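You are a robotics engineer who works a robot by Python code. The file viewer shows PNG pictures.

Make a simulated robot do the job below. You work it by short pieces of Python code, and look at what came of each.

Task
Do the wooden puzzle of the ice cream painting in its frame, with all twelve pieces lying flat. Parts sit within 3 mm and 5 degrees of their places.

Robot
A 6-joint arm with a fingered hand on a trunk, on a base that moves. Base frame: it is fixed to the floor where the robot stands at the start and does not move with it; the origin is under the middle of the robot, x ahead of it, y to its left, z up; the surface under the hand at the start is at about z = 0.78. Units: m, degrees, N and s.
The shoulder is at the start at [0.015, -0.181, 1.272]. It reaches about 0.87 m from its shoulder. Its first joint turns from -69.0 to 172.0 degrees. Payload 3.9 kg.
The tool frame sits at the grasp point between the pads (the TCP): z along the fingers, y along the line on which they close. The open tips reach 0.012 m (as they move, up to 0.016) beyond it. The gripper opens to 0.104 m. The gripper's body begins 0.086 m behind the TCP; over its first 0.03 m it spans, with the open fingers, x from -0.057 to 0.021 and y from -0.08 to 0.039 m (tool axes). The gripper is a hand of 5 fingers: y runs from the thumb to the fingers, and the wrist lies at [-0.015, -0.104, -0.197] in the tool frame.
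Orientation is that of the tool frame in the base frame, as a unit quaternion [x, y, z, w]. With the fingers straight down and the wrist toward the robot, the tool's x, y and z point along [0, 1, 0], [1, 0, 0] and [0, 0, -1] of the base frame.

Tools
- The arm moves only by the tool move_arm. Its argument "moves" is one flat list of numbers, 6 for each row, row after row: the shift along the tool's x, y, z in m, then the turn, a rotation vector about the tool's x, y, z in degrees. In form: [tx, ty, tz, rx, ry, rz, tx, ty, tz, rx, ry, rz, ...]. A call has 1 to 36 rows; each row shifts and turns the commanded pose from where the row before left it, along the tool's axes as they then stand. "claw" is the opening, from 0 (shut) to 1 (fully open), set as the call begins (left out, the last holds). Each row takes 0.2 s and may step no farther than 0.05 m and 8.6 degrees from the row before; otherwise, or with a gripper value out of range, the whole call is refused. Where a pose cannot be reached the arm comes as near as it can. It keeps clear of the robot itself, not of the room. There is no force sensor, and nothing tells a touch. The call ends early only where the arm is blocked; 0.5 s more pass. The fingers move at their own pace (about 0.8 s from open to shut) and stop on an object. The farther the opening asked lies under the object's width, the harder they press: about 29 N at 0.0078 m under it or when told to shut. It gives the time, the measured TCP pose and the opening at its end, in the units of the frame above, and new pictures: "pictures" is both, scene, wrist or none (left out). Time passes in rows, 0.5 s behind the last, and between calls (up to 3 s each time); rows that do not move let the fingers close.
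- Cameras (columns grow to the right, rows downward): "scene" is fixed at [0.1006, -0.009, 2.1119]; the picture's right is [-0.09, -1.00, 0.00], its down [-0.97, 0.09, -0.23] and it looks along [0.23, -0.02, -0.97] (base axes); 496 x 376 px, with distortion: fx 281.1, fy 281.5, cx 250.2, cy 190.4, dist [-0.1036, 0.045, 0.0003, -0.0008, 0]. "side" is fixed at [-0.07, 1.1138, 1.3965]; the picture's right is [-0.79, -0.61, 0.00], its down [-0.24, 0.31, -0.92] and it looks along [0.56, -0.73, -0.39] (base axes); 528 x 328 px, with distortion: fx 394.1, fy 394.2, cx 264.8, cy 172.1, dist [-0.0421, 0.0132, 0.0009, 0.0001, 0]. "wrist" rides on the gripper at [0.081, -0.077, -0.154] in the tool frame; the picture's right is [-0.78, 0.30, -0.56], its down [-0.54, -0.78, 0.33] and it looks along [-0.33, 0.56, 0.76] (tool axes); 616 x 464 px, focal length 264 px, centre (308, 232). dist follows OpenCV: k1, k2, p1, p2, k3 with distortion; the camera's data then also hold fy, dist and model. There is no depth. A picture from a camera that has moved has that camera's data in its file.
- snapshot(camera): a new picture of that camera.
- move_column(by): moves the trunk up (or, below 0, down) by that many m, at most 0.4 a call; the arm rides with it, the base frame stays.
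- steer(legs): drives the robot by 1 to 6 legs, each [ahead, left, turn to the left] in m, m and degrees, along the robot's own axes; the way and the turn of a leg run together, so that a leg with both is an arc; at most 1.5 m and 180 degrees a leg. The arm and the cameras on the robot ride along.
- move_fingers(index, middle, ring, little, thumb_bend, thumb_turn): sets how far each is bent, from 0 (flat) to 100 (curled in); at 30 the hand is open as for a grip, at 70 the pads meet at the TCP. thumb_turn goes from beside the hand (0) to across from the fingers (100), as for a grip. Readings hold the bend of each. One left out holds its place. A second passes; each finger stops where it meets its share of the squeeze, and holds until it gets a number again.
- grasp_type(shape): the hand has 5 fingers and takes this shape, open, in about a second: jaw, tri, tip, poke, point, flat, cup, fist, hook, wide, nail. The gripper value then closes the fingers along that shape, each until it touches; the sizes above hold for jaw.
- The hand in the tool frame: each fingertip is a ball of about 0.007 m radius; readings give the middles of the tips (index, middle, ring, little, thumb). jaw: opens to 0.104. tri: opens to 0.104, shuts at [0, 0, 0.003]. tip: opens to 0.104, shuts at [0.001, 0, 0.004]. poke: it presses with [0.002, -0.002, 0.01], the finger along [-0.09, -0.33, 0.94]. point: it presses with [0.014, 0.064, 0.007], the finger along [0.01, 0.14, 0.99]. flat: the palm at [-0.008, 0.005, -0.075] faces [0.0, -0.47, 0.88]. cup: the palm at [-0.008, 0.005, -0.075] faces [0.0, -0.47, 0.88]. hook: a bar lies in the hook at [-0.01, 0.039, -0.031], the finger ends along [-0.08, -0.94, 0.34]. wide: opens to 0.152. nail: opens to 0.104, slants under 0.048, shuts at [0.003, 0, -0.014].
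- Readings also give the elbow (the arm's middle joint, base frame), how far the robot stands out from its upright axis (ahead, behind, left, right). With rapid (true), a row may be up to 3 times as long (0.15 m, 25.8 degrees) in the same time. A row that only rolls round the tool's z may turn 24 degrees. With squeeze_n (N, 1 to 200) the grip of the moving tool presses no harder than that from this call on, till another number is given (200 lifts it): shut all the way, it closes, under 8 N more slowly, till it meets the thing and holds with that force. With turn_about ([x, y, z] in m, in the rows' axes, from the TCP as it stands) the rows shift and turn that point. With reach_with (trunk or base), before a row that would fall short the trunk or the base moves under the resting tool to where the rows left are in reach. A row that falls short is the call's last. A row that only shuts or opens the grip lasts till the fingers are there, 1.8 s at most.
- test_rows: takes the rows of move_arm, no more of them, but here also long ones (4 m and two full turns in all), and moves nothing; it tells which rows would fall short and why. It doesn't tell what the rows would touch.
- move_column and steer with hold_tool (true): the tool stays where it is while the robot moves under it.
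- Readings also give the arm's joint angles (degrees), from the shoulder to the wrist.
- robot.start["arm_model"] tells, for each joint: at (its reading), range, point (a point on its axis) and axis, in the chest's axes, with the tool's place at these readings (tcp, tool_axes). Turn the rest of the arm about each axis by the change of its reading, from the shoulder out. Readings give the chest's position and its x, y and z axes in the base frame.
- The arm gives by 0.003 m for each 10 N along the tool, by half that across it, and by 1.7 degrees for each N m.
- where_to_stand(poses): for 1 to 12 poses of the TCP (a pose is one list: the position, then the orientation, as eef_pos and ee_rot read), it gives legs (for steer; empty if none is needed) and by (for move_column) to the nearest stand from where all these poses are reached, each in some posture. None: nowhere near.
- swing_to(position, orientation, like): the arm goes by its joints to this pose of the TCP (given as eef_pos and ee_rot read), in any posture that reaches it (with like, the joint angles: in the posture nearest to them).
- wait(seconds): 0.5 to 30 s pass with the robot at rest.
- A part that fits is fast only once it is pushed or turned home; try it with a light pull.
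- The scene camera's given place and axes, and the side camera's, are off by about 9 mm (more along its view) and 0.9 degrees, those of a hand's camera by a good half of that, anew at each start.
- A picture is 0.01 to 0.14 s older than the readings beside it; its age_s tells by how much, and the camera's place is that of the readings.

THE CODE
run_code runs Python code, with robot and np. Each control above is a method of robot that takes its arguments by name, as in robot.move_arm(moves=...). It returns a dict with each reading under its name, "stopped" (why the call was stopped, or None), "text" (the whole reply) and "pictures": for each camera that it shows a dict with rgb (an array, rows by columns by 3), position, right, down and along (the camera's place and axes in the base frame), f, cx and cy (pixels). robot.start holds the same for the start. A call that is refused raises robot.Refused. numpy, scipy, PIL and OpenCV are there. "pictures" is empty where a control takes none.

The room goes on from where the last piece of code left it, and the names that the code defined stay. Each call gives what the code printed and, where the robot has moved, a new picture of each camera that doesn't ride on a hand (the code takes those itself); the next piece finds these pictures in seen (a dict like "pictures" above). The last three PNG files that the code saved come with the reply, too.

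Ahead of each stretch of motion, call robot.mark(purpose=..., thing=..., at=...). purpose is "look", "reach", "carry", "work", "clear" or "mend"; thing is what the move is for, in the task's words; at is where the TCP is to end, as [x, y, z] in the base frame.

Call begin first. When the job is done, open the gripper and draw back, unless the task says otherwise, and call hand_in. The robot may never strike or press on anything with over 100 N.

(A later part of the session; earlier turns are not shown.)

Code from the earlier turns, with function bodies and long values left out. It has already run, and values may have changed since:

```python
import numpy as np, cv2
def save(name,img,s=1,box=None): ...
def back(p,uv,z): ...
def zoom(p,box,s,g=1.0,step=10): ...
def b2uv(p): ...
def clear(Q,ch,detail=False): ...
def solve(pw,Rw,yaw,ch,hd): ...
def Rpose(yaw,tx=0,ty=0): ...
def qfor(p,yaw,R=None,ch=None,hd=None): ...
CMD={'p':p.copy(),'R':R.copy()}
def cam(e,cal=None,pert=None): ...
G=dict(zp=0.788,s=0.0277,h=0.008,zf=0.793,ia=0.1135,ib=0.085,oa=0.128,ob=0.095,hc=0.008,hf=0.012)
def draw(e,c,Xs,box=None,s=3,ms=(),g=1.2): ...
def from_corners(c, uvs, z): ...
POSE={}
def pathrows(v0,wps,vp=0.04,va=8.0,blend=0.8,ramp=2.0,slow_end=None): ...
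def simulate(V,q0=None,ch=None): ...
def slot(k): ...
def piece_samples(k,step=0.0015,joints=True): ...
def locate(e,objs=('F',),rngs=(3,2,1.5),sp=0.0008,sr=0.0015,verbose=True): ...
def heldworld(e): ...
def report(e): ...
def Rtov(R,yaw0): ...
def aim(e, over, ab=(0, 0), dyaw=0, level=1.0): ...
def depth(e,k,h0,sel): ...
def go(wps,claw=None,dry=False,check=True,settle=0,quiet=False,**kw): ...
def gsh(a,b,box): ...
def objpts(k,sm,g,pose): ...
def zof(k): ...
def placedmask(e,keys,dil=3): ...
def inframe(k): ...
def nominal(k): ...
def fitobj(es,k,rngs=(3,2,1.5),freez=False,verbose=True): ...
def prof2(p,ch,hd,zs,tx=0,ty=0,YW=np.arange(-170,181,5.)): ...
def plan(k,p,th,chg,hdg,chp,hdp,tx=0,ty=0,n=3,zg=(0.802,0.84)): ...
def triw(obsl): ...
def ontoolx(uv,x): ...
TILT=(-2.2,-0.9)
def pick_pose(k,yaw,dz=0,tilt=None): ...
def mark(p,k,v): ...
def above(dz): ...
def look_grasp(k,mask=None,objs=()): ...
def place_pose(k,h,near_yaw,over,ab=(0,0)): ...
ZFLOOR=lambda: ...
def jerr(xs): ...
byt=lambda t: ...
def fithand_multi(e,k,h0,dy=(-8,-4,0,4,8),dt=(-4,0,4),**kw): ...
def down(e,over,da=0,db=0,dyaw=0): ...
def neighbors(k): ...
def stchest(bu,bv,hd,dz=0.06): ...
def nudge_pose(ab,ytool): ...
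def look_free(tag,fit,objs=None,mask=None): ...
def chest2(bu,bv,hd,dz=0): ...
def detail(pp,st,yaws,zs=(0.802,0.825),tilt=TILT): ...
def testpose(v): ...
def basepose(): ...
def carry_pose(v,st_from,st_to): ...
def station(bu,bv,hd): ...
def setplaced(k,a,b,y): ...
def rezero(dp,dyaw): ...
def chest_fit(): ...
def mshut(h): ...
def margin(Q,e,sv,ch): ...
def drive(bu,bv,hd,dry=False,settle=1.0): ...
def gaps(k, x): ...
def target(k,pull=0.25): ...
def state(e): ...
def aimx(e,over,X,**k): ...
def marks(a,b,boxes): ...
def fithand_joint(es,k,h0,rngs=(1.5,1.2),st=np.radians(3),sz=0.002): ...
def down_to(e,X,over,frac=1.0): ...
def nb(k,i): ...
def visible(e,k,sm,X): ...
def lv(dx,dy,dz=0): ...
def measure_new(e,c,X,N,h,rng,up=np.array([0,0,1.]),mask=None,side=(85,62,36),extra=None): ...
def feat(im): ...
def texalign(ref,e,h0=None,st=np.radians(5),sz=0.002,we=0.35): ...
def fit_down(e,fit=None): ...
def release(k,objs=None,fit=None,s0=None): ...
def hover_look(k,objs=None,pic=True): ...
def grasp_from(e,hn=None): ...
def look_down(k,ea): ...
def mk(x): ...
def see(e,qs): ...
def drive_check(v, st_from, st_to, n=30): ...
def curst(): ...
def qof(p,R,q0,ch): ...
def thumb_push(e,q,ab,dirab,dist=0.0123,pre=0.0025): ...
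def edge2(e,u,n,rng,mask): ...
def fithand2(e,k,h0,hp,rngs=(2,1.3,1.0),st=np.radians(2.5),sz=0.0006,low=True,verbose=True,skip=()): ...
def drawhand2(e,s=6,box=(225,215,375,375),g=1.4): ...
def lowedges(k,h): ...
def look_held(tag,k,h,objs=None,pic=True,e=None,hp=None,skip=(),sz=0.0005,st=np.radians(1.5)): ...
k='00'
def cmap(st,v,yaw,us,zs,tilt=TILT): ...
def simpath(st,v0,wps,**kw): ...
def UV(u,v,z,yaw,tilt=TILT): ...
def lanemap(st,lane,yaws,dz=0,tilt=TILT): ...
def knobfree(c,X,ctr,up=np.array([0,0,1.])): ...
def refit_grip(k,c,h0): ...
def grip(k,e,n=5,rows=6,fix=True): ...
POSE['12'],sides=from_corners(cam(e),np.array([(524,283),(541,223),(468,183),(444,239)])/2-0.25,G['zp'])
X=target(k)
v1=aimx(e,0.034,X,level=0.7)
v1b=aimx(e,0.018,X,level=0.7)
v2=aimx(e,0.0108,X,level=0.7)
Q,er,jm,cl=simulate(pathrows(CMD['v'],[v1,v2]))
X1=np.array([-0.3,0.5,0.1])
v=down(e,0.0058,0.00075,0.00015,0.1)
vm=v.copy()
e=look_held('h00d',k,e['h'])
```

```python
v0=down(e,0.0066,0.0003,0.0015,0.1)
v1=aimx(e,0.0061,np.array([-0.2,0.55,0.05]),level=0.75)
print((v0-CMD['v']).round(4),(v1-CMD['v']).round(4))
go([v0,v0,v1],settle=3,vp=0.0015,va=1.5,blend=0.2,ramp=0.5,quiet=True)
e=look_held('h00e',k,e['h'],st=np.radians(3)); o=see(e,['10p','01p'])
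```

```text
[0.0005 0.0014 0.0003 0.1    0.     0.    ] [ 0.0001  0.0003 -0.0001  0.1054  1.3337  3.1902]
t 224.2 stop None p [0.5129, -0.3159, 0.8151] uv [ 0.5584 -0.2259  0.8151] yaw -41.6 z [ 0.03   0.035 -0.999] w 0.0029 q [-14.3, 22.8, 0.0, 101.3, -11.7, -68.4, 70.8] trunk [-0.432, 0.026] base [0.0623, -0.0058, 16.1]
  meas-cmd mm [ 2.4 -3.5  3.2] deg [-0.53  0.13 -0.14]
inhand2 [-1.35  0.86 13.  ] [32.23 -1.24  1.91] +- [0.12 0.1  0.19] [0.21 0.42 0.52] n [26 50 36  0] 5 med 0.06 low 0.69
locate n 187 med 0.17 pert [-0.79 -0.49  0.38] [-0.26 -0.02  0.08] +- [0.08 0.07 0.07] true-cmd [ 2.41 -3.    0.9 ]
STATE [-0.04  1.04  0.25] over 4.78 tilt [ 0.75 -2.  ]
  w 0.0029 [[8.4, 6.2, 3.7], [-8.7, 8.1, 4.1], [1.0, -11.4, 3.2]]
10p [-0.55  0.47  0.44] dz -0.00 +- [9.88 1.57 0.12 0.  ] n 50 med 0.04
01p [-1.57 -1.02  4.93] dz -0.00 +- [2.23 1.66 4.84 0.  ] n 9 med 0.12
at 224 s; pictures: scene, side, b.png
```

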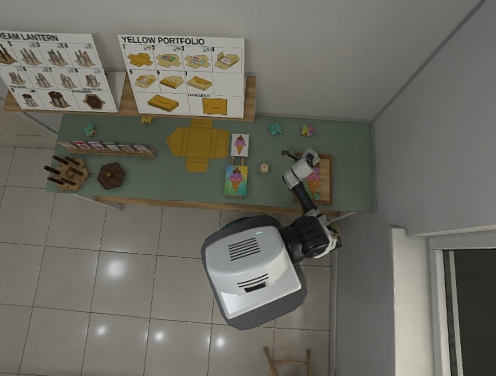

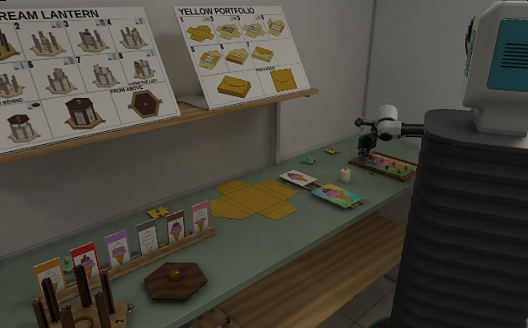

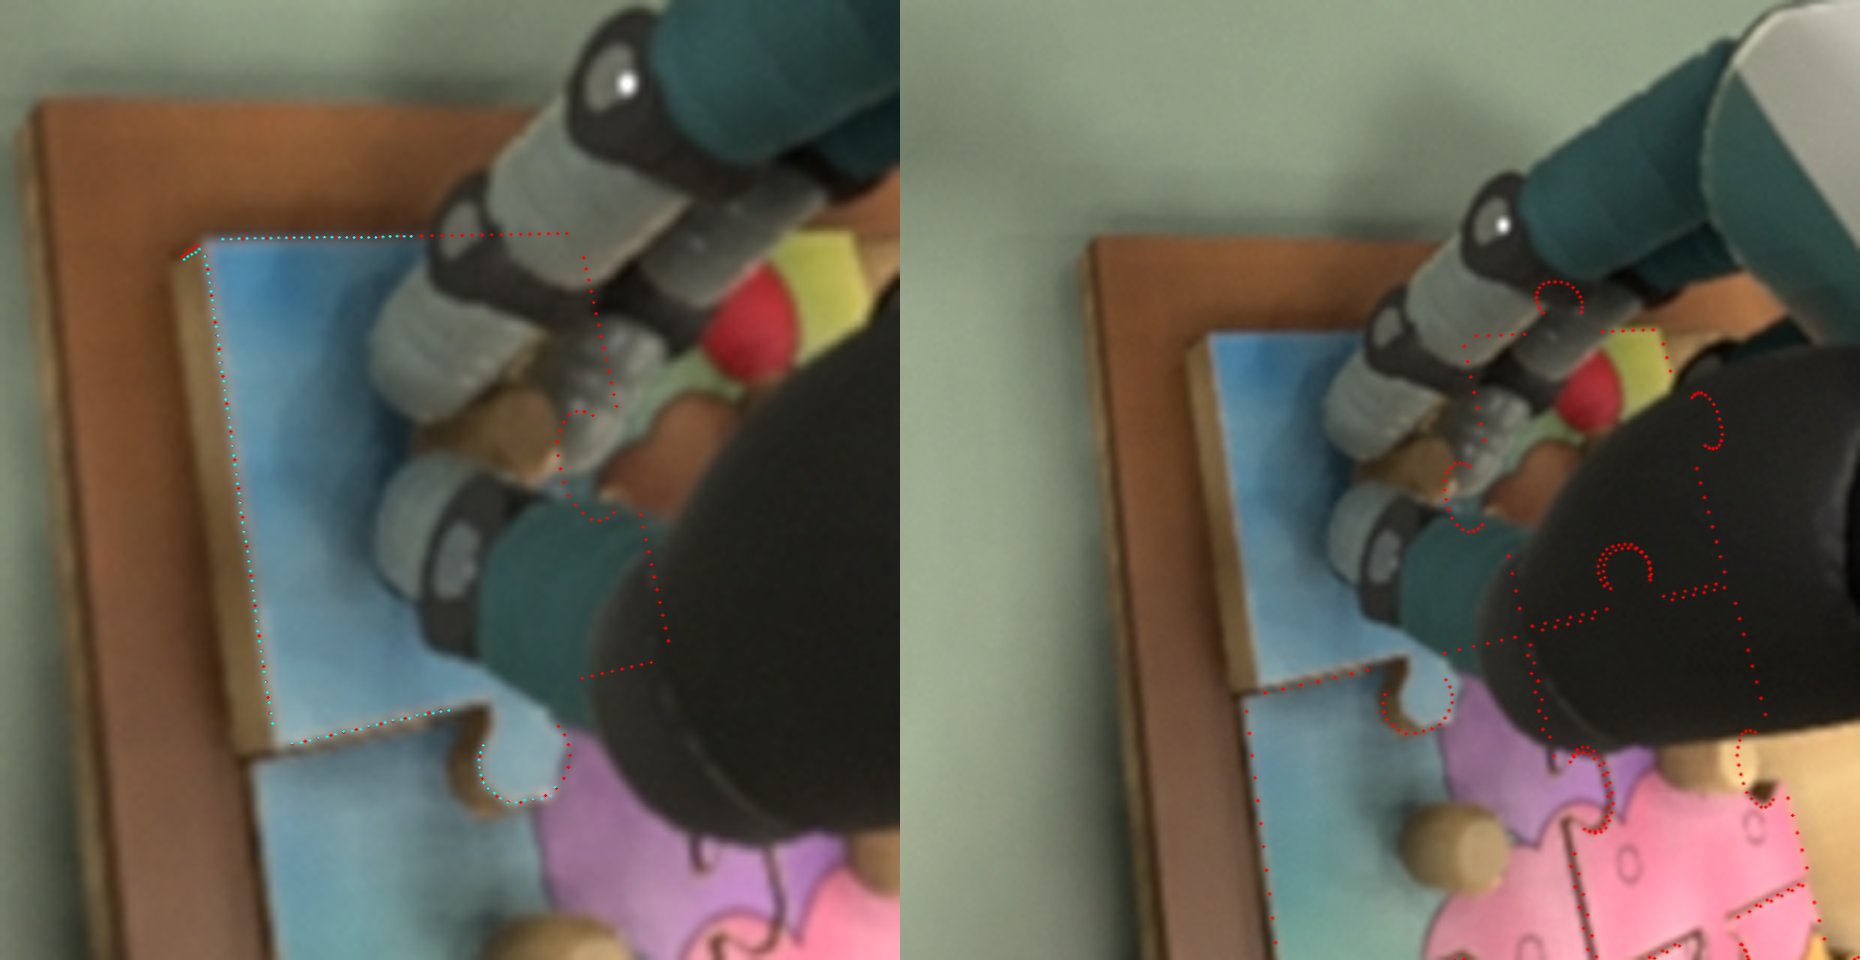

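```python
X2=np.array([-0.05,0.05,0.1])
v1=aimx(e,0.0051,X2,level=0.7); v2=v1-[0,0,0.0052,0,0,0]
go([v1,v1,v2],settle=3,vp=0.002,va=1.0,blend=0.2,ramp=1.0,quiet=True)
e=look_held('h00f',k,e['h'],st=np.radians(3)); o=fit_down(e,['10p'])
```

```text
t 226.1 stop None p [0.5128, -0.3162, 0.8093] uv [ 0.5584 -0.2263  0.8093] yaw -41.6 z [ 0.039  0.015 -0.999] w 0.0029 q [-13.9, 21.5, 0.0, 100.0, -14.1, -67.4, 70.8] trunk [-0.432, 0.026] base [0.0623, -0.0059, 16.1]
  meas-cmd mm [ 2.6 -3.4  2.3] deg [-0.21 -0.11 -0.03]
inhand2 [-1.53  1.07 13.07] [32.11 -1.85  2.22] +- [0.13 0.13 0.29] [0.24 0.73 0.54] n [26 50 33  0] 0 med 0.06 low nan
locate n 177 med 0.16 pert [ 0.51 -0.7  -0.07] [-0.24 -0.    0.02] +- [0.09 0.06 0.07] true-cmd [ 3.25 -2.63  1.42]
STATE [0.74 0.46 0.11] over 0.34 tilt [ 0.69 -0.6 ]
  w 0.0029 [[8.4, 6.2, 3.7], [-8.9, 9.2, 4.4], [1.0, -11.4, 3.2]]
00p [0.92 0.09 0.37] dz -0.00 +- [0.05 0.03 0.12 0.  ] n 76 med 0.06
10p [-0.54  0.56  0.39] dz -0.00 +- [9.88 1.55 0.11 0.  ] n 50 med 0.05
at 226 s; pictures: scene, side, b.png
```

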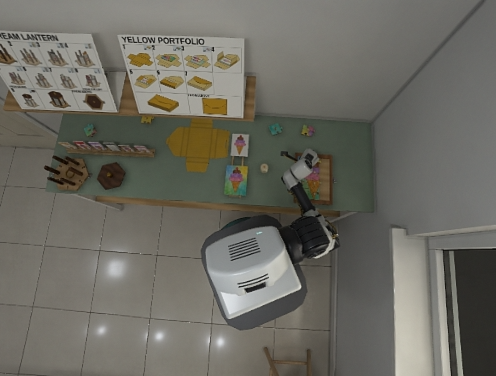

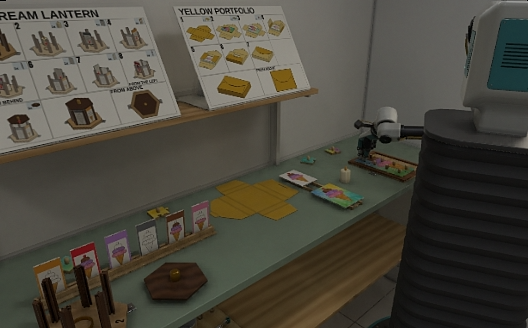

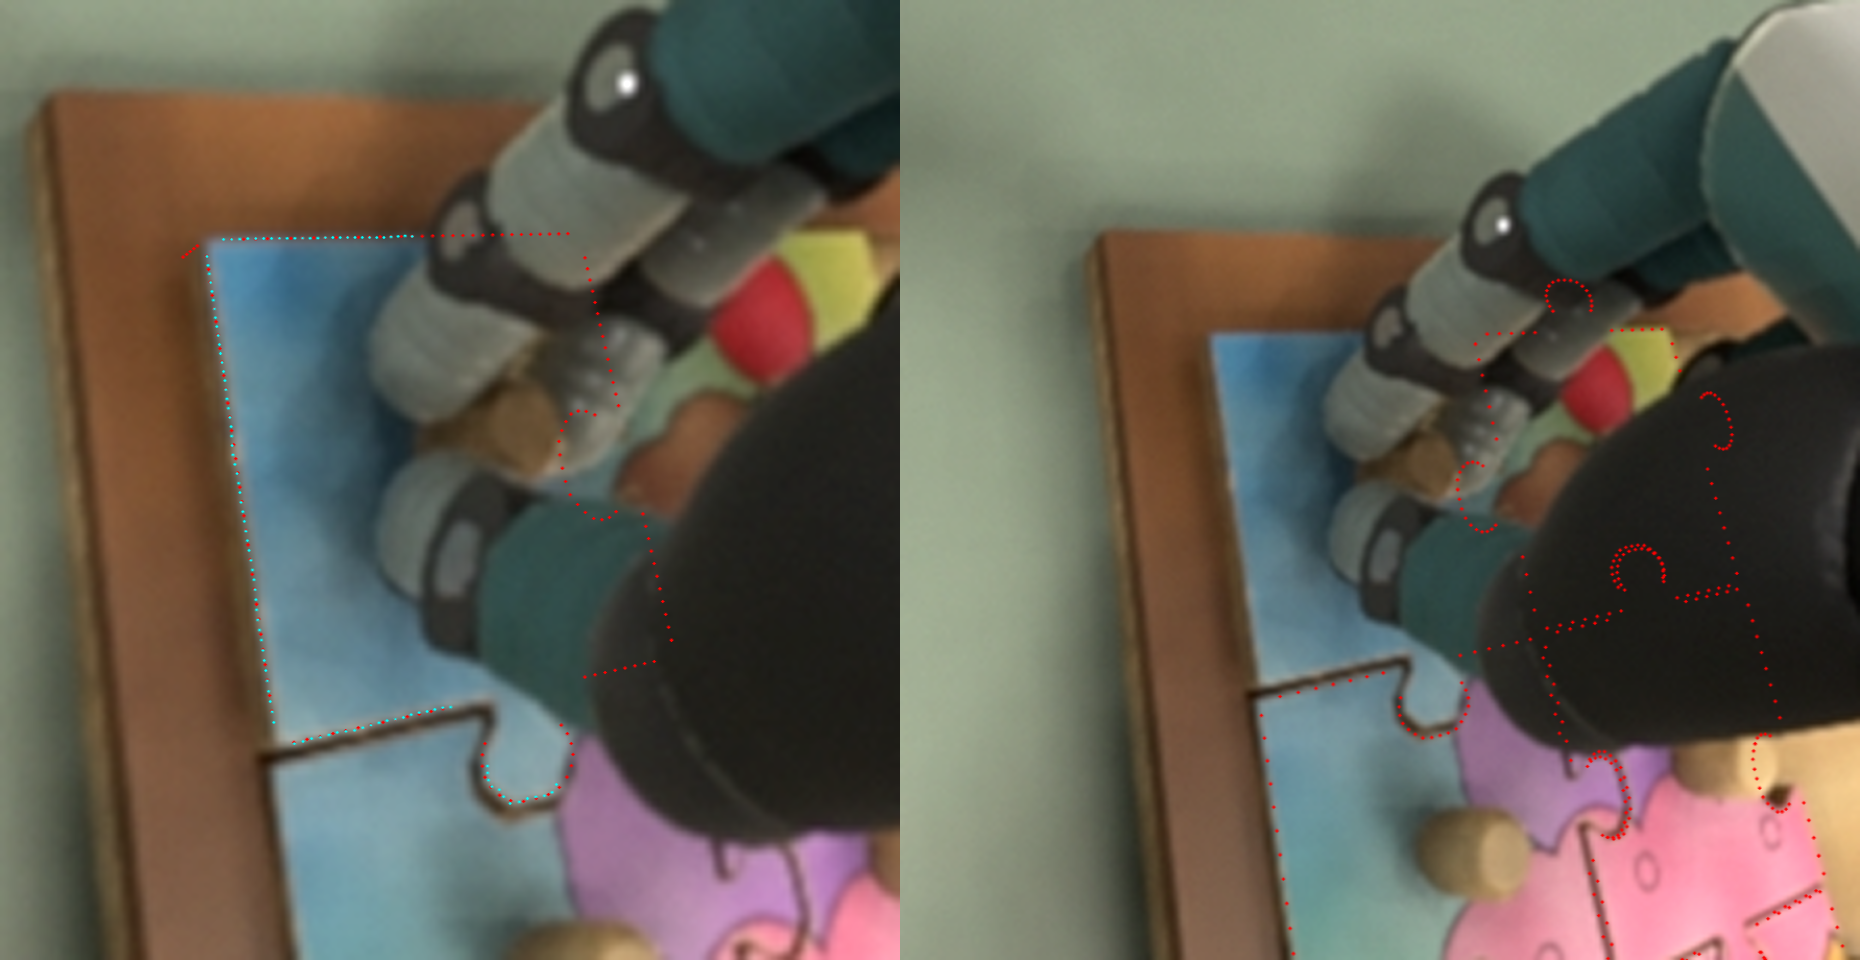

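```python
setplaced('10p',-0.4,0.5,0.3)
eo=release(k,fit=['10p','11p','21p'],s0=o['00p'])
p=robot.snapshot(camera='scene')['pictures']['scene']; q_=robot.snapshot(camera='side')['pictures']['side']
save('c.png',zoom(p['rgb'],(0,90,330,340),4,1.3,20)); save('d.png',zoom(q_['rgb'],(0,120,440,328),3,1.8,20))
```

```text
locate n 171 med 0.15 pert [ 0.53 -0.77 -0.1 ] [-0.24 -0.    0.02] +- [0.09 0.06 0.07] true-cmd [ 3.47 -2.14  1.19]
00p [0.29 1.08 0.18] dz -0.00 +- [0.05 0.03 0.11 0.  ] n 74 med 0.05
10p [-0.38  0.55  0.46] dz -0.00 +- [9.88 1.54 0.11 0.  ] n 50 med 0.04
11p [ 0.98 -0.31 -0.72] dz -0.00 +- [0.34 0.42 1.1  0.  ] n 20 med 0.07
21p [ 0.34 -0.13  1.18] dz 0.00 +- [0.41 0.15 0.63 0.  ] n 35 med 0.23
at 227 s; pictures: scene, side, b.png, c.png, d.png
```

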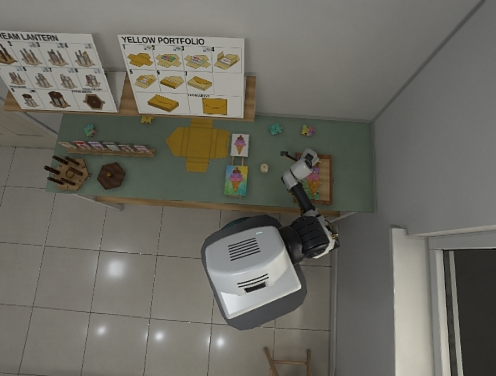

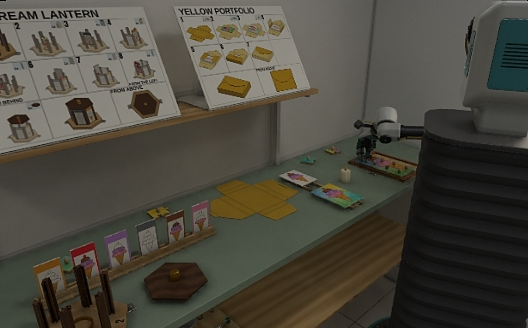

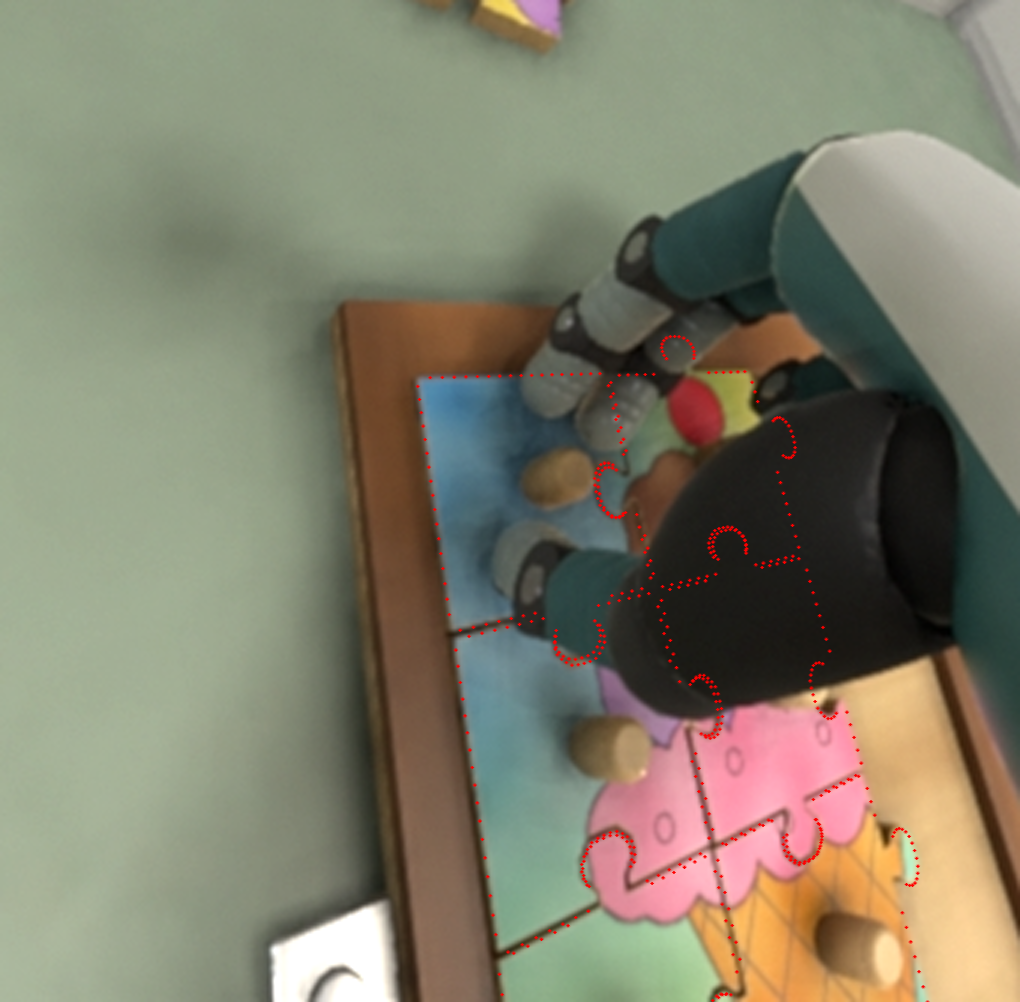

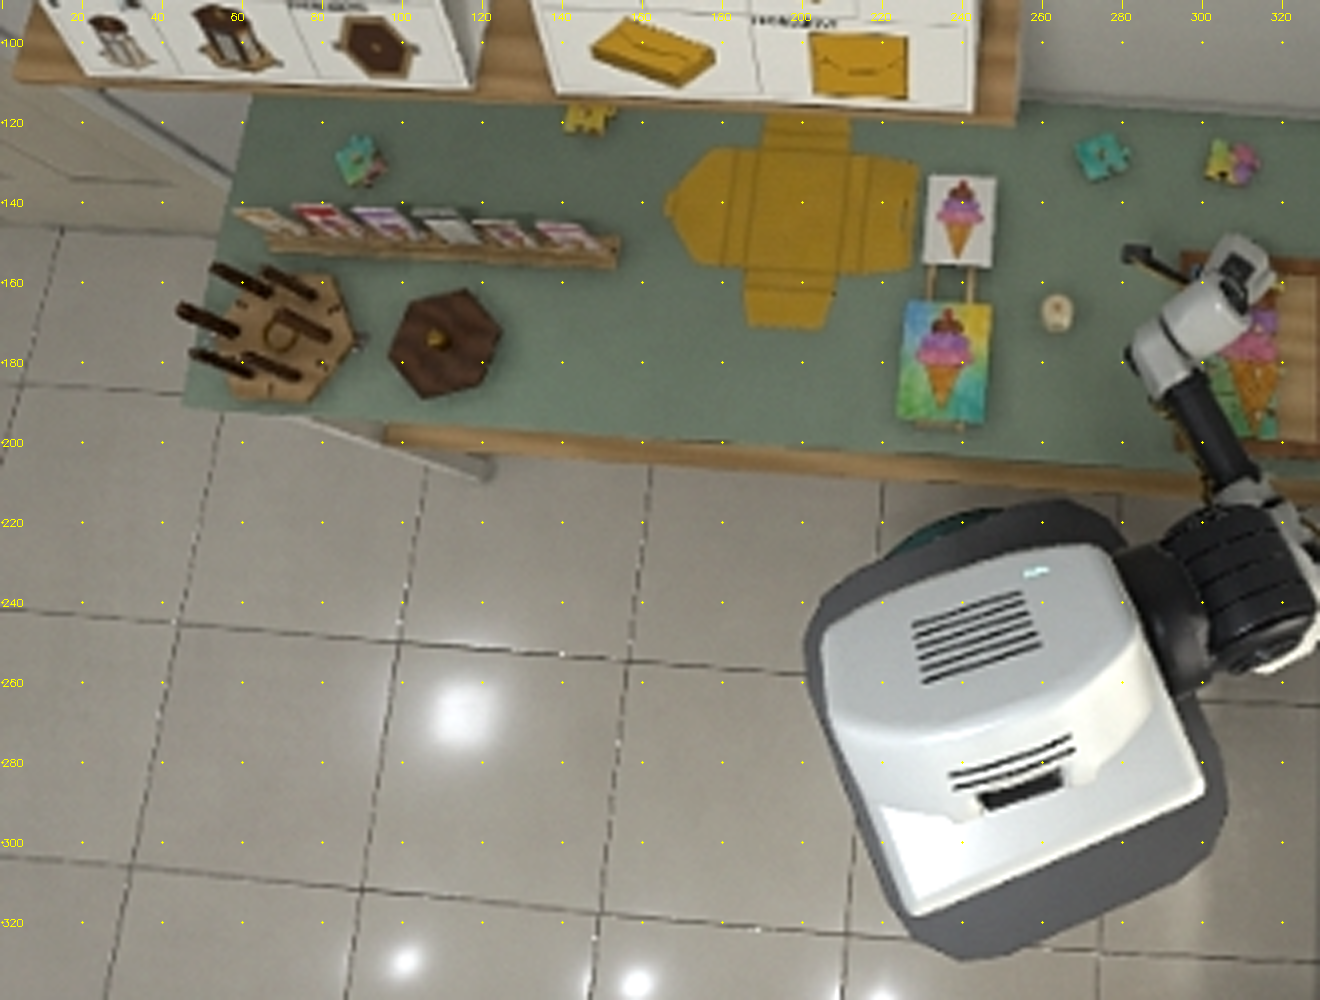

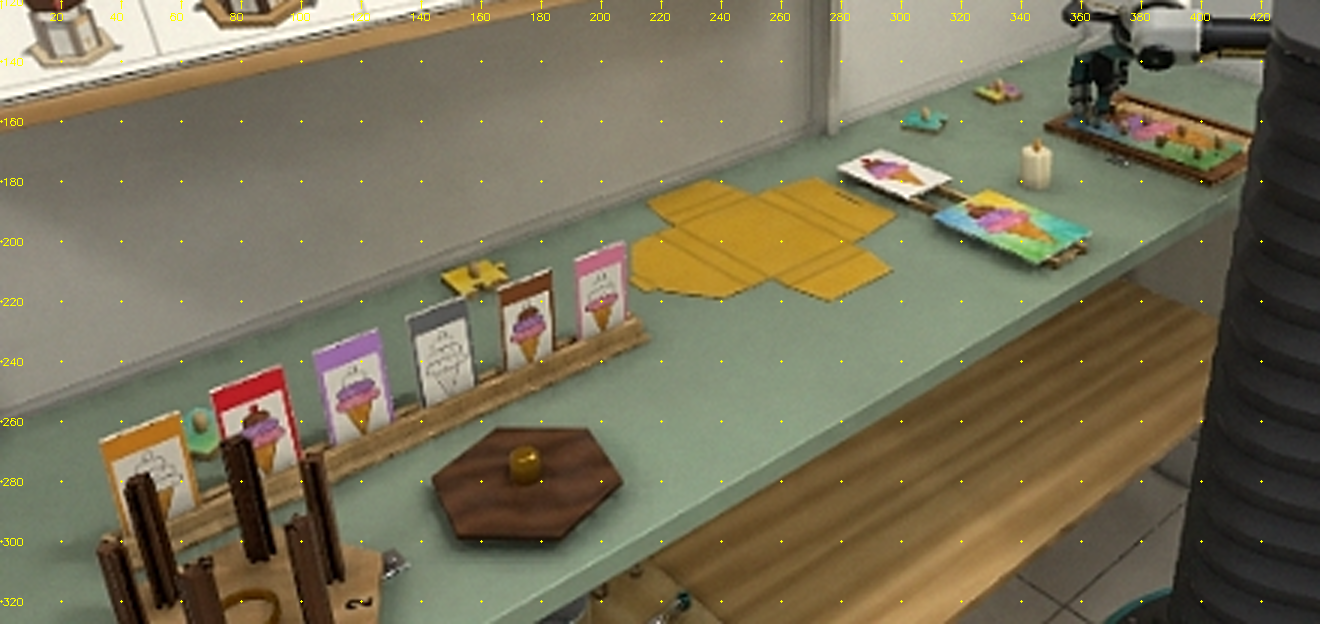

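```python
print('leg',b2uv(back(p,np.array([[122,207.],[121,210]]),0.0)).round(3))
print('low shelf',[b2uv(back(p,np.array([[96,199.],[200,206]]),z)).round(3).tolist() for z in (0.2,0.3,0.4)])
k='22'
lane=[(0.49,0.475,0.857),(0.55,0.46,0.835),(0.60,0.46,0.823),(0.645,0.48,0.821),(0.66,0.54,0.821),(0.665,0.65,0.821),(0.667,0.78,0.821),(0.67,0.907,0.821),(0.67,0.907,0.80)]
for st in [(0.03,0.90,15),(0.03,0.93,15),(0.02,0.88,25),(0.02,0.95,8)]: lanemap(st,lane,[-40,-30,-20,-10,0,10,20,30])
```

```text
leg [[0.403 1.029 0.   ]
 [0.379 1.033 0.   ]]
low shelf [[[0.416, 1.135, 0.2], [0.423, 0.38, 0.2]], [[0.4, 1.076, 0.3], [0.406, 0.361, 0.3]], [[0.383, 1.017, 0.4], [0.39, 0.341, 0.4]]]
(0.03, 0.9, 15) 0
   -40         x        50ca/-44, 89   40ca/-46, 77   33ca/-47, 67   30ca/-53, 68   31sh/-61, 70   20la/-64, 64    9se/-62, 46   -6la/-58, 40
   -30         x        58ra/-34, 88   47ca/-38, 77   36ca/-42, 68   27ca/-48, 70   31ca/-56, 73   22la/-60, 68    3se/-58, 52   -4la/-54, 46
   -20         x        61ra/-24, 86   54ca/-31, 77   41ca/-37, 68   24ca/-43, 70   29ca/-52, 75   29la/-56, 71    3se/-54, 57    0la/-50, 52
   -10         x        60ra/-15, 84   60ra/-26, 76   48ca/-34, 67   23ca/-40, 70   28ca/-49, 76   30ca/-54, 74    6se/-52, 61    8la/-47, 56
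     0         x        56ra/ -9, 84   62ra/-25, 74   51sh/-34, 64   25ca/-38, 69   29ca/-46, 76   31ca/-52, 75    8se/-51, 64   11se/-46, 59
    10         x        53ra/ -8, 84   58ra/-29, 70   29sh/-38, 59   29ca/-40, 66   30ca/-46, 75   32ca/-52, 76   16se/-51, 66   18se/-46, 61
    20         x        47ca/-20, 77   42sh/-37, 62    8sh/-46, 50   14sh/-45, 60   30sh/-47, 73   34sh/-53, 75   28se/-52, 67   29ca/-48, 62
    30         x        42ca/-33, 69   21sh/-49, 53   -6sh/-56, 34    0sh/-52, 51   13sh/-51, 68   22sh/-55, 73   25sh/-54, 66   31la/-50, 61
(0.03, 0.93, 15) 0
   -40         x        50ca/-39, 85   40ca/-42, 73   33ca/-44, 63   30ca/-50, 65   31sh/-59, 70   20la/-63, 66   10se/-63, 51   -4la/-59, 46
   -30         x        58ra/-28, 84   47ca/-34, 73   36ca/-38, 64   27ca/-45, 67   31ca/-54, 72   23la/-59, 70    8se/-58, 57   -2la/-55, 51
   -20         x        61ra/-19, 81   54ca/-28, 72   41ca/-34, 63   24ca/-40, 67   29ca/-50, 74   29la/-56, 73    7se/-55, 61    2la/-51, 56
   -10         x        60ra/-11, 80   60ra/-24, 71   48ca/-32, 62   23ca/-37, 67   28ca/-46, 75   30ca/-53, 75    7se/-53, 65    9se/-48, 60
     0         x        56ra/ -7, 81   62ra/-25, 68   41sh/-34, 58   25ca/-37, 65   29ca/-44, 75   31ca/-52, 76   14se/-52, 67   15se/-47, 63
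    10         x        53ra/-13, 76   53sh/-32, 62   18sh/-40, 50   26sh/-40, 60   30ca/-44, 73   32ca/-51, 77   25se/-52, 69   25ca/-47, 64
    20         x        47ca/-27, 68   31sh/-42, 52    0sh/-50, 35    7sh/-46, 53   26sh/-46, 70   34sh/-52, 76   33sh/-53, 70   29ca/-49, 65
    30         x        42ca/-40, 61   12sh/-56, 38         x        -4sh/-55, 39    9sh/-51, 65   21sh/-54, 73   24sh/-55, 69   31la/-51, 64
(0.02, 0.88, 25) 0
   -40         x              x        40ca/-39, 81   33ca/-44, 73   30ca/-52, 74   30sh/-63, 76   16la/-68, 70   14la/-67, 53   -6la/-63, 47
   -30         x              x        47ca/-29, 79   36ca/-36, 73   27ca/-45, 75   31ca/-57, 79   18la/-64, 74   16la/-63, 58   -5la/-59, 53
   -20         x              x        54ca/-19, 77   41ca/-27, 72   24ca/-37, 75   29ca/-51, 80   25la/-59, 77   20la/-59, 63   -1la/-55, 58
   -10         x              x        60ra/ -9, 74   46sh/-21, 71   23ca/-31, 75   28ca/-45, 81   30ca/-55, 79   26la/-55, 67    4la/-51, 62
     0         x              x        62ra/ -4, 74   47sh/-18, 70   25ca/-26, 74   29ca/-40, 81   31ca/-52, 80   33sh/-53, 69   12la/-49, 65
    10         x              x        56sh/ -8, 73   40sh/-21, 66   29ca/-25, 72   30ca/-37, 80   32ca/-49, 81   32sh/-52, 71   22la/-48, 67
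    20         x              x        26sh/-22, 64   11sh/-31, 58   23sh/-30, 68   33ca/-37, 79   32sh/-48, 81   32sh/-52, 72   29ca/-48, 68
    30         x        42ca/ 29, 63   13sh/-36, 56   -3sh/-44, 47    2sh/-39, 60   24sh/-39, 75   31sh/-49, 79   31sh/-53, 72   31la/-49, 67
(0.02, 0.95, 8) 0
   -40   72ca/-42, 95   50ca/-45, 78   40ca/-43, 62   33ca/-42, 49   30ca/-46, 52   32sh/-54, 59   23la/-58, 56   17la/-57, 40   -5la/-53, 33
   -30   67ca/-31, 93   58ra/-38, 78   47ca/-39, 63   36ca/-39, 50   27ca/-43, 54   31ca/-50, 62   27la/-54, 60    9se/-53, 47   -2la/-49, 40
   -20   61ca/-19, 89   61ra/-32, 77   54ca/-36, 62   41ca/-38, 49   24ca/-41, 55   29ca/-48, 64   31ca/-52, 64    6se/-50, 52    3la/-46, 46
   -10   56ca/ -9, 86   60ra/-29, 76   60ra/-36, 60   38sh/-39, 46   23ca/-41, 53   28ca/-46, 64   30ca/-50, 66    9se/-48, 56   11se/-44, 50
     0   52ca/ -3, 86   56ra/-30, 73   61sh/-39, 55   19sh/-42, 37   25ca/-43, 49   29ca/-47, 64   31ca/-50, 67   15se/-48, 58   17se/-43, 53
    10   48ca/ 12, 88   53ra/-36, 67   41sh/-46, 45         x         9sh/-47, 41   28sh/-48, 61   32ca/-51, 67   24se/-49, 60   25ca/-44, 54
    20   46ca/-21, 80   47ca/-45, 59         x              x              x        13sh/-51, 56   25sh/-53, 65   31sh/-51, 60   29ca/-47, 54
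    30   46ca/-35, 74   42ca/-57, 48         x              x              x         0sh/-56, 48   11sh/-56, 61   16sh/-54, 58   31la/-50, 52
at 227 s; pictures: none, as the robot has not moved
```

```python
print(b2uv(np.r_[POSE['32'][:2],0]),b2uv(np.r_[POSE['12'][:2],0]))
for sp in [(0.05,0.02,15),(0.05,0.0,20),(0.05,-0.03,25),(0.05,0.03,25),(0.03,-0.05,20),(0.05,-0.06,30)]:
    ch=chest2(*sp); print(sp)
    Y,m,Q=prof2(slot('22'),ch,sp[2],(0.808,0.84),*TILT)
    print('  22',[(int(y),round(float(a),2),q.round(0)[[0,1,3,4,5,6]].tolist()) for y,a,q in zip(Y,m,Q) if y in(155,165,175)])
    for kk in('12','32'): print('  ',kk,plan(kk,POSE[kk],np.degrees(POSE[kk][2]),ch,sp[2],ch,sp[2],*TILT,n=1,zg=(0.802,0.825)))
```

```text
[ 0.72715154 -0.07886842  0.        ] [ 0.73237047 -0.24681005  0.        ]
(0.05, 0.02, 15)
  22 [(155, 0.18, [0.0, 46.0, 75.0, 67.0, -113.0, -149.0]), (165, -0.42, [1.0, 43.0, 76.0, 59.0, -117.0, -157.0]), (175, -0.89, [1.0, 40.0, 78.0, 50.0, -120.0, -166.0])]
   12 [(1.01, -65, 126, 1.01, 1.04, [36.0, 18.0, 0.0, 32.0, -27.0, -58.0, 83.0], [13.0, 46.0, 0.0, 55.0, 74.0, -106.0, -134.0])]
   32 [(1.0, -10, 146, 1.0, 1.28, [26.0, 10.0, 0.0, 56.0, -9.0, -46.0, 27.0], [-18.0, 56.0, 0.0, 88.0, 86.0, -98.0, -135.0])]
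(0.05, 0.0, 20)
  22 [(155, 1.21, [-10.0, 52.0, 81.0, 78.0, -105.0, -143.0]), (165, 0.58, [-9.0, 49.0, 83.0, 70.0, -110.0, -150.0]), (175, 0.07, [-8.0, 47.0, 84.0, 62.0, -114.0, -158.0])]
   12 [(1.13, -60, 131, 1.13, 1.32, [26.0, 22.0, 0.0, 45.0, -20.0, -62.0, 80.0], [2.0, 52.0, 0.0, 63.0, 83.0, -101.0, -132.0])]
   32 [(0.84, 0, 156, 0.84, 0.9, [21.0, 15.0, 0.0, 62.0, 2.0, -46.0, 18.0], [-27.0, 60.0, 0.0, 94.0, 88.0, -93.0, -137.0])]
(0.05, -0.03, 25)
  22 [(155, 1.14, [-20.0, 58.0, 87.0, 88.0, -96.0, -137.0]), (165, 1.27, [-18.0, 55.0, 89.0, 80.0, -102.0, -143.0]), (175, 0.96, [-17.0, 52.0, 90.0, 72.0, -107.0, -150.0])]
   12 [(1.13, -60, 131, 1.13, 1.28, [21.0, 24.0, 0.0, 51.0, -17.0, -67.0, 83.0], [-10.0, 58.0, 0.0, 72.0, 95.0, -92.0, -127.0])]
   32 [(0.66, 20, 176, 0.66, 0.72, [18.0, 22.0, 0.0, 67.0, 23.0, -47.0, -5.0], [-31.0, 59.0, 0.0, 102.0, 79.0, -96.0, -143.0])]
(0.05, 0.03, 25)
  22 [(155, 0.85, [-24.0, 63.0, 79.0, 92.0, -93.0, -147.0]), (165, 0.92, [-23.0, 61.0, 82.0, 84.0, -97.0, -152.0]), (175, 0.97, [-22.0, 59.0, 85.0, 77.0, -101.0, -157.0])]
   12 [(1.05, -55, 136, 1.05, 1.05, [15.0, 31.0, 0.0, 54.0, -9.0, -61.0, 77.0], [-7.0, 58.0, 0.0, 60.0, 91.0, -98.0, -141.0])]
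   32 []
(0.03, -0.05, 20)
  22 [(155, 0.44, [-2.0, 45.0, 81.0, 71.0, -111.0, -139.0]), (165, -0.28, [-0.0, 42.0, 81.0, 63.0, -117.0, -147.0]), (175, -0.93, [1.0, 39.0, 82.0, 54.0, -121.0, -156.0])]
   12 [(1.13, -60, 131, 1.13, 1.33, [36.0, 17.0, 0.0, 32.0, -28.0, -59.0, 83.0], [8.0, 46.0, 0.0, 65.0, 78.0, -104.0, -127.0])]
   32 [(0.78, 5, 161, 0.78, 0.85, [29.0, 11.0, 0.0, 51.0, 2.0, -43.0, 12.0], [-15.0, 49.0, 0.0, 95.0, 76.0, -106.0, -136.0])]
(0.05, -0.06, 30)
  22 [(155, 0.65, [-30.0, 64.0, 92.0, 96.0, -85.0, -133.0]), (165, 0.85, [-27.0, 61.0, 93.0, 88.0, -92.0, -138.0]), (175, 1.0, [-25.0, 57.0, 95.0, 80.0, -99.0, -144.0])]
   12 [(1.05, -55, 136, 1.05, 1.05, [14.0, 27.0, 0.0, 59.0, -13.0, -68.0, 83.0], [-20.0, 62.0, 0.0, 77.0, 102.0, -85.0, -127.0])]
   32 []
at 227 s; pictures: none, as the robot has not moved
```

```python
SG=(0.025,0.93,8); SP=(0.045,0.0,20)
OFF=np.array([0.001,-0.0028,-0.0005])
vg=pick_pose(k,15); vh=vg+[0,0,0.021,0,0,0]; print(b2uv(vh[:3]))
LANE=[UV(0.49,0.48,0.86,-32),UV(0.585,0.458,0.828,-25),UV(0.648,0.48,0.823,-18),UV(0.663,0.56,0.823,-8),UV(0.667,0.70,0.823,4)]
for T in (UV(0.44,0.60,0.893,-35),UV(0.44,0.63,0.893,-35)):
    print(simpath(SG,T,LANE+[vh,vg],vp=0.035))
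    v0=carry_pose(T,station(*SG),station(*curst())); print(b2uv(v0[:3]),v0[3]); drive_check(v0,curst(),SG); drive_check(T,SG,SP)
    print(simulate(pathrows(CMD['v'],[above(0.04),v0]))[1:])
for sg in [(0.01,0.945,9),(0.04,0.915,7),(0.01,0.915,9),(0.04,0.945,7)]: print(sg,simpath(sg,carry_pose(T,station(*SG),station(*sg)),LANE+[vh,vg],vp=0.035))
```

```text
[0.66590739 0.90895957 0.82251505]
(24, np.float64(0.0), np.float64(21.8), {'shelf': (0.035, 20), 'cards': (0.025, 10), 'rack': (0.041, 10), 'lantern': (0.035, 23), 'self': (-0.011, 22)}, array([ 29.,  -1.,   0.,  57.,   4., -46.,  -9.]))
[ 0.51975204 -0.26356288  0.893     ] -26.9
q [-36.  50.   0. 122.  -1. -66.  80.] er 0.0000 {'sill': 0.042, 'candle': 0.051, 'flame': 0.036}
q [-36.  50.   0. 122.  -1. -66.  80.] er 0.0000 {'sill': 0.046, 'candle': 0.051, 'flame': 0.036}
(np.float64(7.22949749239602e-06), np.float64(22.552036782250966), {'sill': (0.046, 4)})
(25, np.float64(0.0), np.float64(21.7), {'shelf': (0.035, 21), 'cards': (0.024, 11), 'rack': (0.041, 11), 'lantern': (0.035, 24), 'self': (-0.011, 23)}, array([ 29.,  -1.,   0.,  57.,   4., -46.,  -9.]))
[ 0.515525   -0.23386217  0.893     ] -26.9
q [-29.  36.   0. 123.  -5. -72.  68.] er 0.0000 {'candle': 0.051, 'flame': 0.036}
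q [-29.  36.   0. 123.  -5. -72.  68.] er 0.0000 {'candle': 0.051, 'flame': 0.036}
(np.float64(5.8726060639025195e-06), np.float64(21.292753477871486), {})
(0.01, 0.945, 9) (26, np.float64(0.0), np.float64(21.7), {'shelf': (0.036, 22), 'cards': (0.023, 12), 'rack': (0.042, 12), 'lantern': (0.035, 25), 'self': (0.004, 24)}, array([ 31.,   2.,   0.,  54.,   7., -46., -10.]))
(0.04, 0.915, 7) (24, np.float64(0.0), np.float64(19.2), {'shelf': (0.035, 20), 'cards': (0.025, 11), 'rack': (0.041, 10), 'lantern': (0.035, 23), 'self': (-0.027, 22)}, array([ 27.,  -4.,   0.,  59.,   1., -47.,  -8.]))
(0.01, 0.915, 9) (25, np.float64(0.0), np.float64(21.8), {'shelf': (0.035, 21), 'cards': (0.024, 11), 'rack': (0.042, 11), 'lantern': (0.035, 24), 'self': (-0.003, 23)}, array([ 33.,  -1.,   0.,  50.,   3., -44.,  -8.]))
(0.04, 0.945, 7) (25, np.float64(0.0), np.float64(17.4), {'shelf': (0.036, 21), 'cards': (0.025, 11), 'rack': (0.041, 11), 'lantern': (0.035, 24), 'self': (-0.017, 23)}, array([ 26.,  -1.,   0.,  62.,   5., -49., -10.]))
at 227 s; pictures: none, as the robot has not moved
```

```python
vg=pick_pose(k,18); vh=vg+[0,0,0.021,0,0,0]
SG=(0.02,0.95,10); T=UV(0.44,0.64,0.893,-35)
LANE=[UV(0.485,0.482,0.86,-36),UV(0.585,0.46,0.828,-28),UV(0.65,0.485,0.823,-20),UV(0.666,0.56,0.823,-8),UV(0.668,0.70,0.823,5)]
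for sg in [SG,(0.005,0.965,11),(0.035,0.935,9),(0.005,0.935,11),(0.035,0.965,9)]: print(sg,simpath(sg,carry_pose(T,station(*SG),station(*sg)),LANE+[vh,vg],vp=0.035))
v0=carry_pose(T,station(*SG),station(*curst())); print(b2uv(v0[:3]),v0[3]); drive_check(v0,curst(),SG); drive_check(T,SG,SP)
ch=chest2(*SG); q0=qfor(T[:3],T[3],Rpose(*T[3:]),ch,10)[0]; V=pathrows(T,LANE+[vh,vg],vp=0.035); Q,er,jm,cl=simulate(V,q0,ch); print(np.c_[b2uv(V[:,:3]).round(3),V[:,3].round(0),Q.round(0)][:14])
```

```text
(0.02, 0.95, 10) (25, np.float64(0.0161), np.float64(-115.7), {'shelf': (-0.016, 22), 'cards': (0.026, 11), 'rack': (0.043, 11), 'lantern': (0.034, 24)}, array([-98., 169.,   0.,  44., -91., -12., 257.]))
(0.005, 0.965, 11) (26, np.float64(0.0294), np.float64(11.1), {'shelf': (0.035, 22), 'cards': (0.026, 12), 'rack': (0.043, 12), 'lantern': (0.034, 25), 'self': (0.022, 25)}, array([ 29.,   7.,   0.,  56.,  15., -47., -15.]))
(0.035, 0.935, 9) (24, np.float64(0.0098), np.float64(-98.4), {'shelf': (-0.02, 21), 'cards': (0.027, 11), 'rack': (0.043, 10), 'lantern': (0.034, 23)}, array([-97., 171.,   0.,  47., -79., -12., 244.]))
(0.005, 0.935, 11) (25, np.float64(0.0005), np.float64(-121.7), {'shelf': (-0.015, 21), 'cards': (0.026, 11), 'rack': (0.043, 11), 'lantern': (0.034, 24)}, array([-100.,  172.,    0.,   38., -107.,  -11.,  275.]))
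(0.035, 0.965, 9) (25, np.float64(0.0322), np.float64(-110.6), {'shelf': (-0.021, 22), 'cards': (0.027, 11), 'rack': (0.043, 11), 'lantern': (0.034, 24)}, array([-97., 167.,   0.,  49., -78., -14., 241.]))
[ 0.51295861 -0.25894294  0.893     ] -28.9
q [-35.  46.   0. 123.  -3. -70.  79.] er 0.0000 {'sill': 0.049, 'candle': 0.051, 'flame': 0.036}
q [-35.  46.   0. 123.  -3. -70.  79.] er 0.0000 {'sill': 0.053, 'candle': 0.051, 'flame': 0.036}
[[   0.442    0.632    0.891  -35.     -36.      49.       0.     122.      -2.     -68.      82.   ]
 [   0.449    0.608    0.886  -35.     -41.      58.       0.     119.       0.     -62.      91.   ]
 [   0.458    0.575    0.879  -35.     -53.      75.       0.     114.      -0.     -52.     111.   ]
 [   0.468    0.543    0.873  -36.     -54.      77.       0.     108.       0.     -45.     113.   ]
 [   0.477    0.51     0.866  -36.     -65.      89.       0.     100.      -6.     -35.     134.   ]
 [   0.492    0.484    0.858  -35.     -63.      87.       0.      93.      -7.     -30.     133.   ]
 [   0.521    0.474    0.848  -33.     -77.     103.       0.      80.     -26.     -22.     170.   ]
 [   0.553    0.467    0.838  -31.     -86.     114.       0.      65.     -51.     -16.     208.   ]
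 [   0.585    0.463    0.829  -28.     -94.     124.       0.      51.     -81.     -14.     248.   ]
 [   0.617    0.472    0.826  -24.    -100.     131.       0.      42.     -99.     -15.     272.   ]
 [   0.646    0.488    0.823  -20.    -105.     136.       0.      33.    -111.     -17.     288.   ]
 [   0.657    0.518    0.823  -15.    -104.     138.       0.      33.    -110.     -19.     284.   ]
 [   0.664    0.552    0.823   -9.    -102.     139.       0.      35.    -108.     -20.     277.   ]
 [   0.666    0.586    0.823   -6.    -100.     141.       0.      39.    -104.     -19.     270.   ]]
at 227 s; pictures: none, as the robot has not moved
```

```python
def evalpath(st,T,wps,vp=0.035):
    ch=chest2(*st); V=np.vstack([T[None],pathrows(T,wps,vp=vp)]); Q,er,sv=solve(V[:,:3],np.array([Rpose(*v[3:]) for v in V]),V[:,3],ch,st[2]); d=clear(Q,ch,True); d.pop('table'); s=d.pop('self').min()
    return dict(er=er.max(),q2=Q[:,1].max(),q1=Q[:,0].min(),el=Q[:,3].min(),q6=Q[:,5].max(),sv=sv.min(),self=s,cl=min(x.min() for x in d.values()),dq=np.abs(np.diff(Q,axis=0)).max())
out=[]
for bu in (0.0,0.02):
 for bv in (0.89,0.92,0.95):
  for hd in (3,7,11):
   for gy in (18,):
    for ey in (-35,-25):
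        L=[UV(0.49,0.50,0.85,ey-5),UV(0.56,0.478,0.828,ey),UV(0.645,0.49,0.823,ey+7),UV(0.666,0.56,0.823,-8),UV(0.668,0.70,0.823,5)]
        g=pick_pose(k,gy); r=evalpath((bu,bv,hd),UV(0.46,bv-0.29,0.893,-35),L+[g+[0,0,0.021,0,0,0],g])
        if r['er']<5e-4: out.append(((bu,bv,hd,gy,ey),{a:round(float(b),3 if abs(b)<1 else 0) for a,b in r.items()}))
for o_ in sorted(out,key=lambda o_:-min((80-o_[1]['q2'])/15,(o_[1]['self']+0.02)/0.015,(o_[1]['el']-20)/20,(-o_[1]['q6']-10)/15))[:12]: print(o_)
```

```text
((0.0, 0.92, 11, 18, -35), {'er': 0.0, 'q2': 54.0, 'q1': -30.0, 'el': 50.0, 'q6': -41.0, 'sv': 0.053, 'self': 0.011, 'cl': 0.022, 'dq': 12.0})
((0.0, 0.92, 11, 18, -25), {'er': 0.0, 'q2': 59.0, 'q1': -34.0, 'el': 50.0, 'q6': -40.0, 'sv': 0.045, 'self': 0.011, 'cl': 0.023, 'dq': 15.0})
((0.0, 0.95, 11, 18, -35), {'er': 0.0, 'q2': 60.0, 'q1': -35.0, 'el': 49.0, 'q6': -39.0, 'sv': 0.045, 'self': 0.019, 'cl': 0.022, 'dq': 14.0})
((0.02, 0.92, 11, 18, -35), {'er': 0.0, 'q2': 58.0, 'q1': -37.0, 'el': 58.0, 'q6': -42.0, 'sv': 0.043, 'self': -0.001, 'cl': 0.022, 'dq': 13.0})
((0.02, 0.95, 7, 18, -35), {'er': 0.0, 'q2': 53.0, 'q1': -28.0, 'el': 53.0, 'q6': -41.0, 'sv': 0.057, 'self': -0.001, 'cl': 0.022, 'dq': 12.0})
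((0.02, 0.95, 7, 18, -25), {'er': 0.0, 'q2': 58.0, 'q1': -32.0, 'el': 53.0, 'q6': -39.0, 'sv': 0.049, 'self': -0.001, 'cl': 0.023, 'dq': 15.0})
((0.0, 0.89, 11, 18, -35), {'er': 0.0, 'q2': 49.0, 'q1': -26.0, 'el': 45.0, 'q6': -42.0, 'sv': 0.058, 'self': 0.005, 'cl': 0.021, 'dq': 11.0})
((0.0, 0.89, 11, 18, -25), {'er': 0.0, 'q2': 53.0, 'q1': -30.0, 'el': 45.0, 'q6': -42.0, 'sv': 0.054, 'self': 0.005, 'cl': 0.023, 'dq': 13.0})
((0.0, 0.95, 7, 18, -35), {'er': 0.0, 'q2': 50.0, 'q1': -22.0, 'el': 44.0, 'q6': -39.0, 'sv': 0.046, 'self': 0.014, 'cl': 0.022, 'dq': 12.0})
((0.0, 0.92, 7, 18, -35), {'er': 0.0, 'q2': 46.0, 'q1': -20.0, 'el': 43.0, 'q6': -41.0, 'sv': 0.056, 'self': 0.007, 'cl': 0.022, 'dq': 10.0})
((0.0, 0.92, 7, 18, -25), {'er': 0.0, 'q2': 50.0, 'q1': -23.0, 'el': 43.0, 'q6': -41.0, 'sv': 0.054, 'self': 0.007, 'cl': 0.023, 'dq': 12.0})
((0.0, 0.95, 7, 18, -25), {'er': 0.0, 'q2': 54.0, 'q1': -26.0, 'el': 43.0, 'q6': -39.0, 'sv': 0.042, 'self': 0.014, 'cl': 0.023, 'dq': 14.0})
at 227 s; pictures: none, as the robot has not moved
```

```python
SG=(0.003,0.93,9); T=UV(0.445,0.64,0.893,-35)
LANE=[UV(0.487,0.495,0.852,-40),UV(0.56,0.47,0.829,-35),UV(0.647,0.484,0.823,-27),UV(0.667,0.56,0.823,-8),UV(0.668,0.70,0.823,5)]
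print(evalpath(SG,T,LANE+[vh,vg]))
v0=carry_pose(T,station(*SG),station(*curst())); print(b2uv(v0[:3]),v0[3]); drive_check(v0,curst(),SG); drive_check(T,SG,SP)
Q,er,jm,cl=simulate(pathrows(CMD['v'],[above(0.04),v0])); print(cl); assert min([x[0] for kk,x in cl.items() if kk!='self']+[1])>0.03
mark('reach',k,vg)
go([above(0.04),v0],quiet=True)
ev=look_free('v8',[]); o=see(ev,['10p','01p','11p','21p','31p','00p'])
drive(*SG)
print(b2uv(CMD['v'][:3]),CMD['v'][3]); V=pathrows(CMD['v'],LANE+[vh,vg],vp=0.035); Q,er,jm,cl=simulate(V); print(er,jm,cl,Q.max(0).round(0),Q.min(0).round(0))
```

```text
{'er': np.float64(6.239342313060514e-16), 'q2': np.float64(53.970174237458146), 'q1': np.float64(-29.00579349845089), 'el': np.float64(49.133995554309166), 'q6': np.float64(-40.02825089218053), 'sv': np.float64(0.053824963213844744), 'self': np.float64(0.00851628736607821), 'cl': np.float64(0.024335996175929218), 'dq': np.float64(11.825055147653991)}
[ 0.53684996 -0.22847349  0.893     ] -27.9
q [-23.  33.   0. 120.  -5. -74.  64.] er 0.0000 {'candle': 0.049, 'flame': 0.037}
q [-23.  33.   0. 120.  -5. -74.  64.] er 0.0000 {'candle': 0.049, 'flame': 0.036}
{}
t 229.1 stop None p [0.4911, -0.3166, 0.8969] uv [ 0.537  -0.2303  0.8969] yaw -28.0 z [ 0.025 -0.038 -0.999] w 0.0231 q [-23.5, 35.6, 0.0, 120.4, -3.8, -74.7, 65.3] trunk [-0.432, 0.026] base [0.0623, -0.0058, 16.1]
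  meas-cmd mm [-0.1 -1.8  3.9] deg [-0.37  0.06 -0.1 ]
locate n 270 med 0.14 pert [-0.56  1.2   0.46] [-0.17  0.02  0.06] +- [0.16 0.11 0.1 ] true-cmd [ 0.95 -0.73  2.96]
10p [-0.39  0.75  0.49] dz -0.00 +- [9.88 1.55 0.13 0.  ] n 50 med 0.04
01p [-0.16  1.08  0.09] dz -0.00 +- [0.06 0.12 0.16 0.  ] n 87 med 0.17
11p [-0.31  0.17  0.61] dz -0.00 +- [0.26 0.27 0.82 0.  ] n 27 med 0.09
21p [ 0.29  0.59 -0.39] dz 0.00 +- [0.28 0.11 0.39 0.  ] n 42 med 0.32
31p [ 0.05  0.02 -0.99] dz -0.00 +- [ 9.89  6.07 13.89  0.  ] n 1 med 0.00
00p [-0.04  1.27  0.08] dz -0.00 +- [0.04 0.04 0.11 0.  ] n 100 med 0.03
leg [0.294 0.88 ] -7.1 {'candle': 0.055, 'flame': 0.042}
t 234.1 stop None p [0.5455, 0.5583, 0.8961] uv [0.4448 0.6415 0.8961] yaw -35.1 z [ 0.02  -0.039 -0.999] w 0.0231 q [-23.5, 35.8, 0.0, 120.3, -3.7, -74.6, 65.5] trunk [-0.432, 0.026] base [0.1552, 0.9248, 9.2]
  base uv [-0.0012  0.9377  0.    ]
[0.44448726 0.64317613 0.893     ] -34.96861673786566
1.7807145603573253e-05 25.598077873848922 {'shelf': (0.034, 21), 'cards': (0.024, 11), 'rack': (0.039, 9), 'lantern': (0.034, 24), 'self': (0.014, 23)} [ 34.  55.   0. 118.  33. -39.  80.] [-29.   3.   0.  47.  -2. -72. -15.]
at 234 s; pictures: scene, side, b.png
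```

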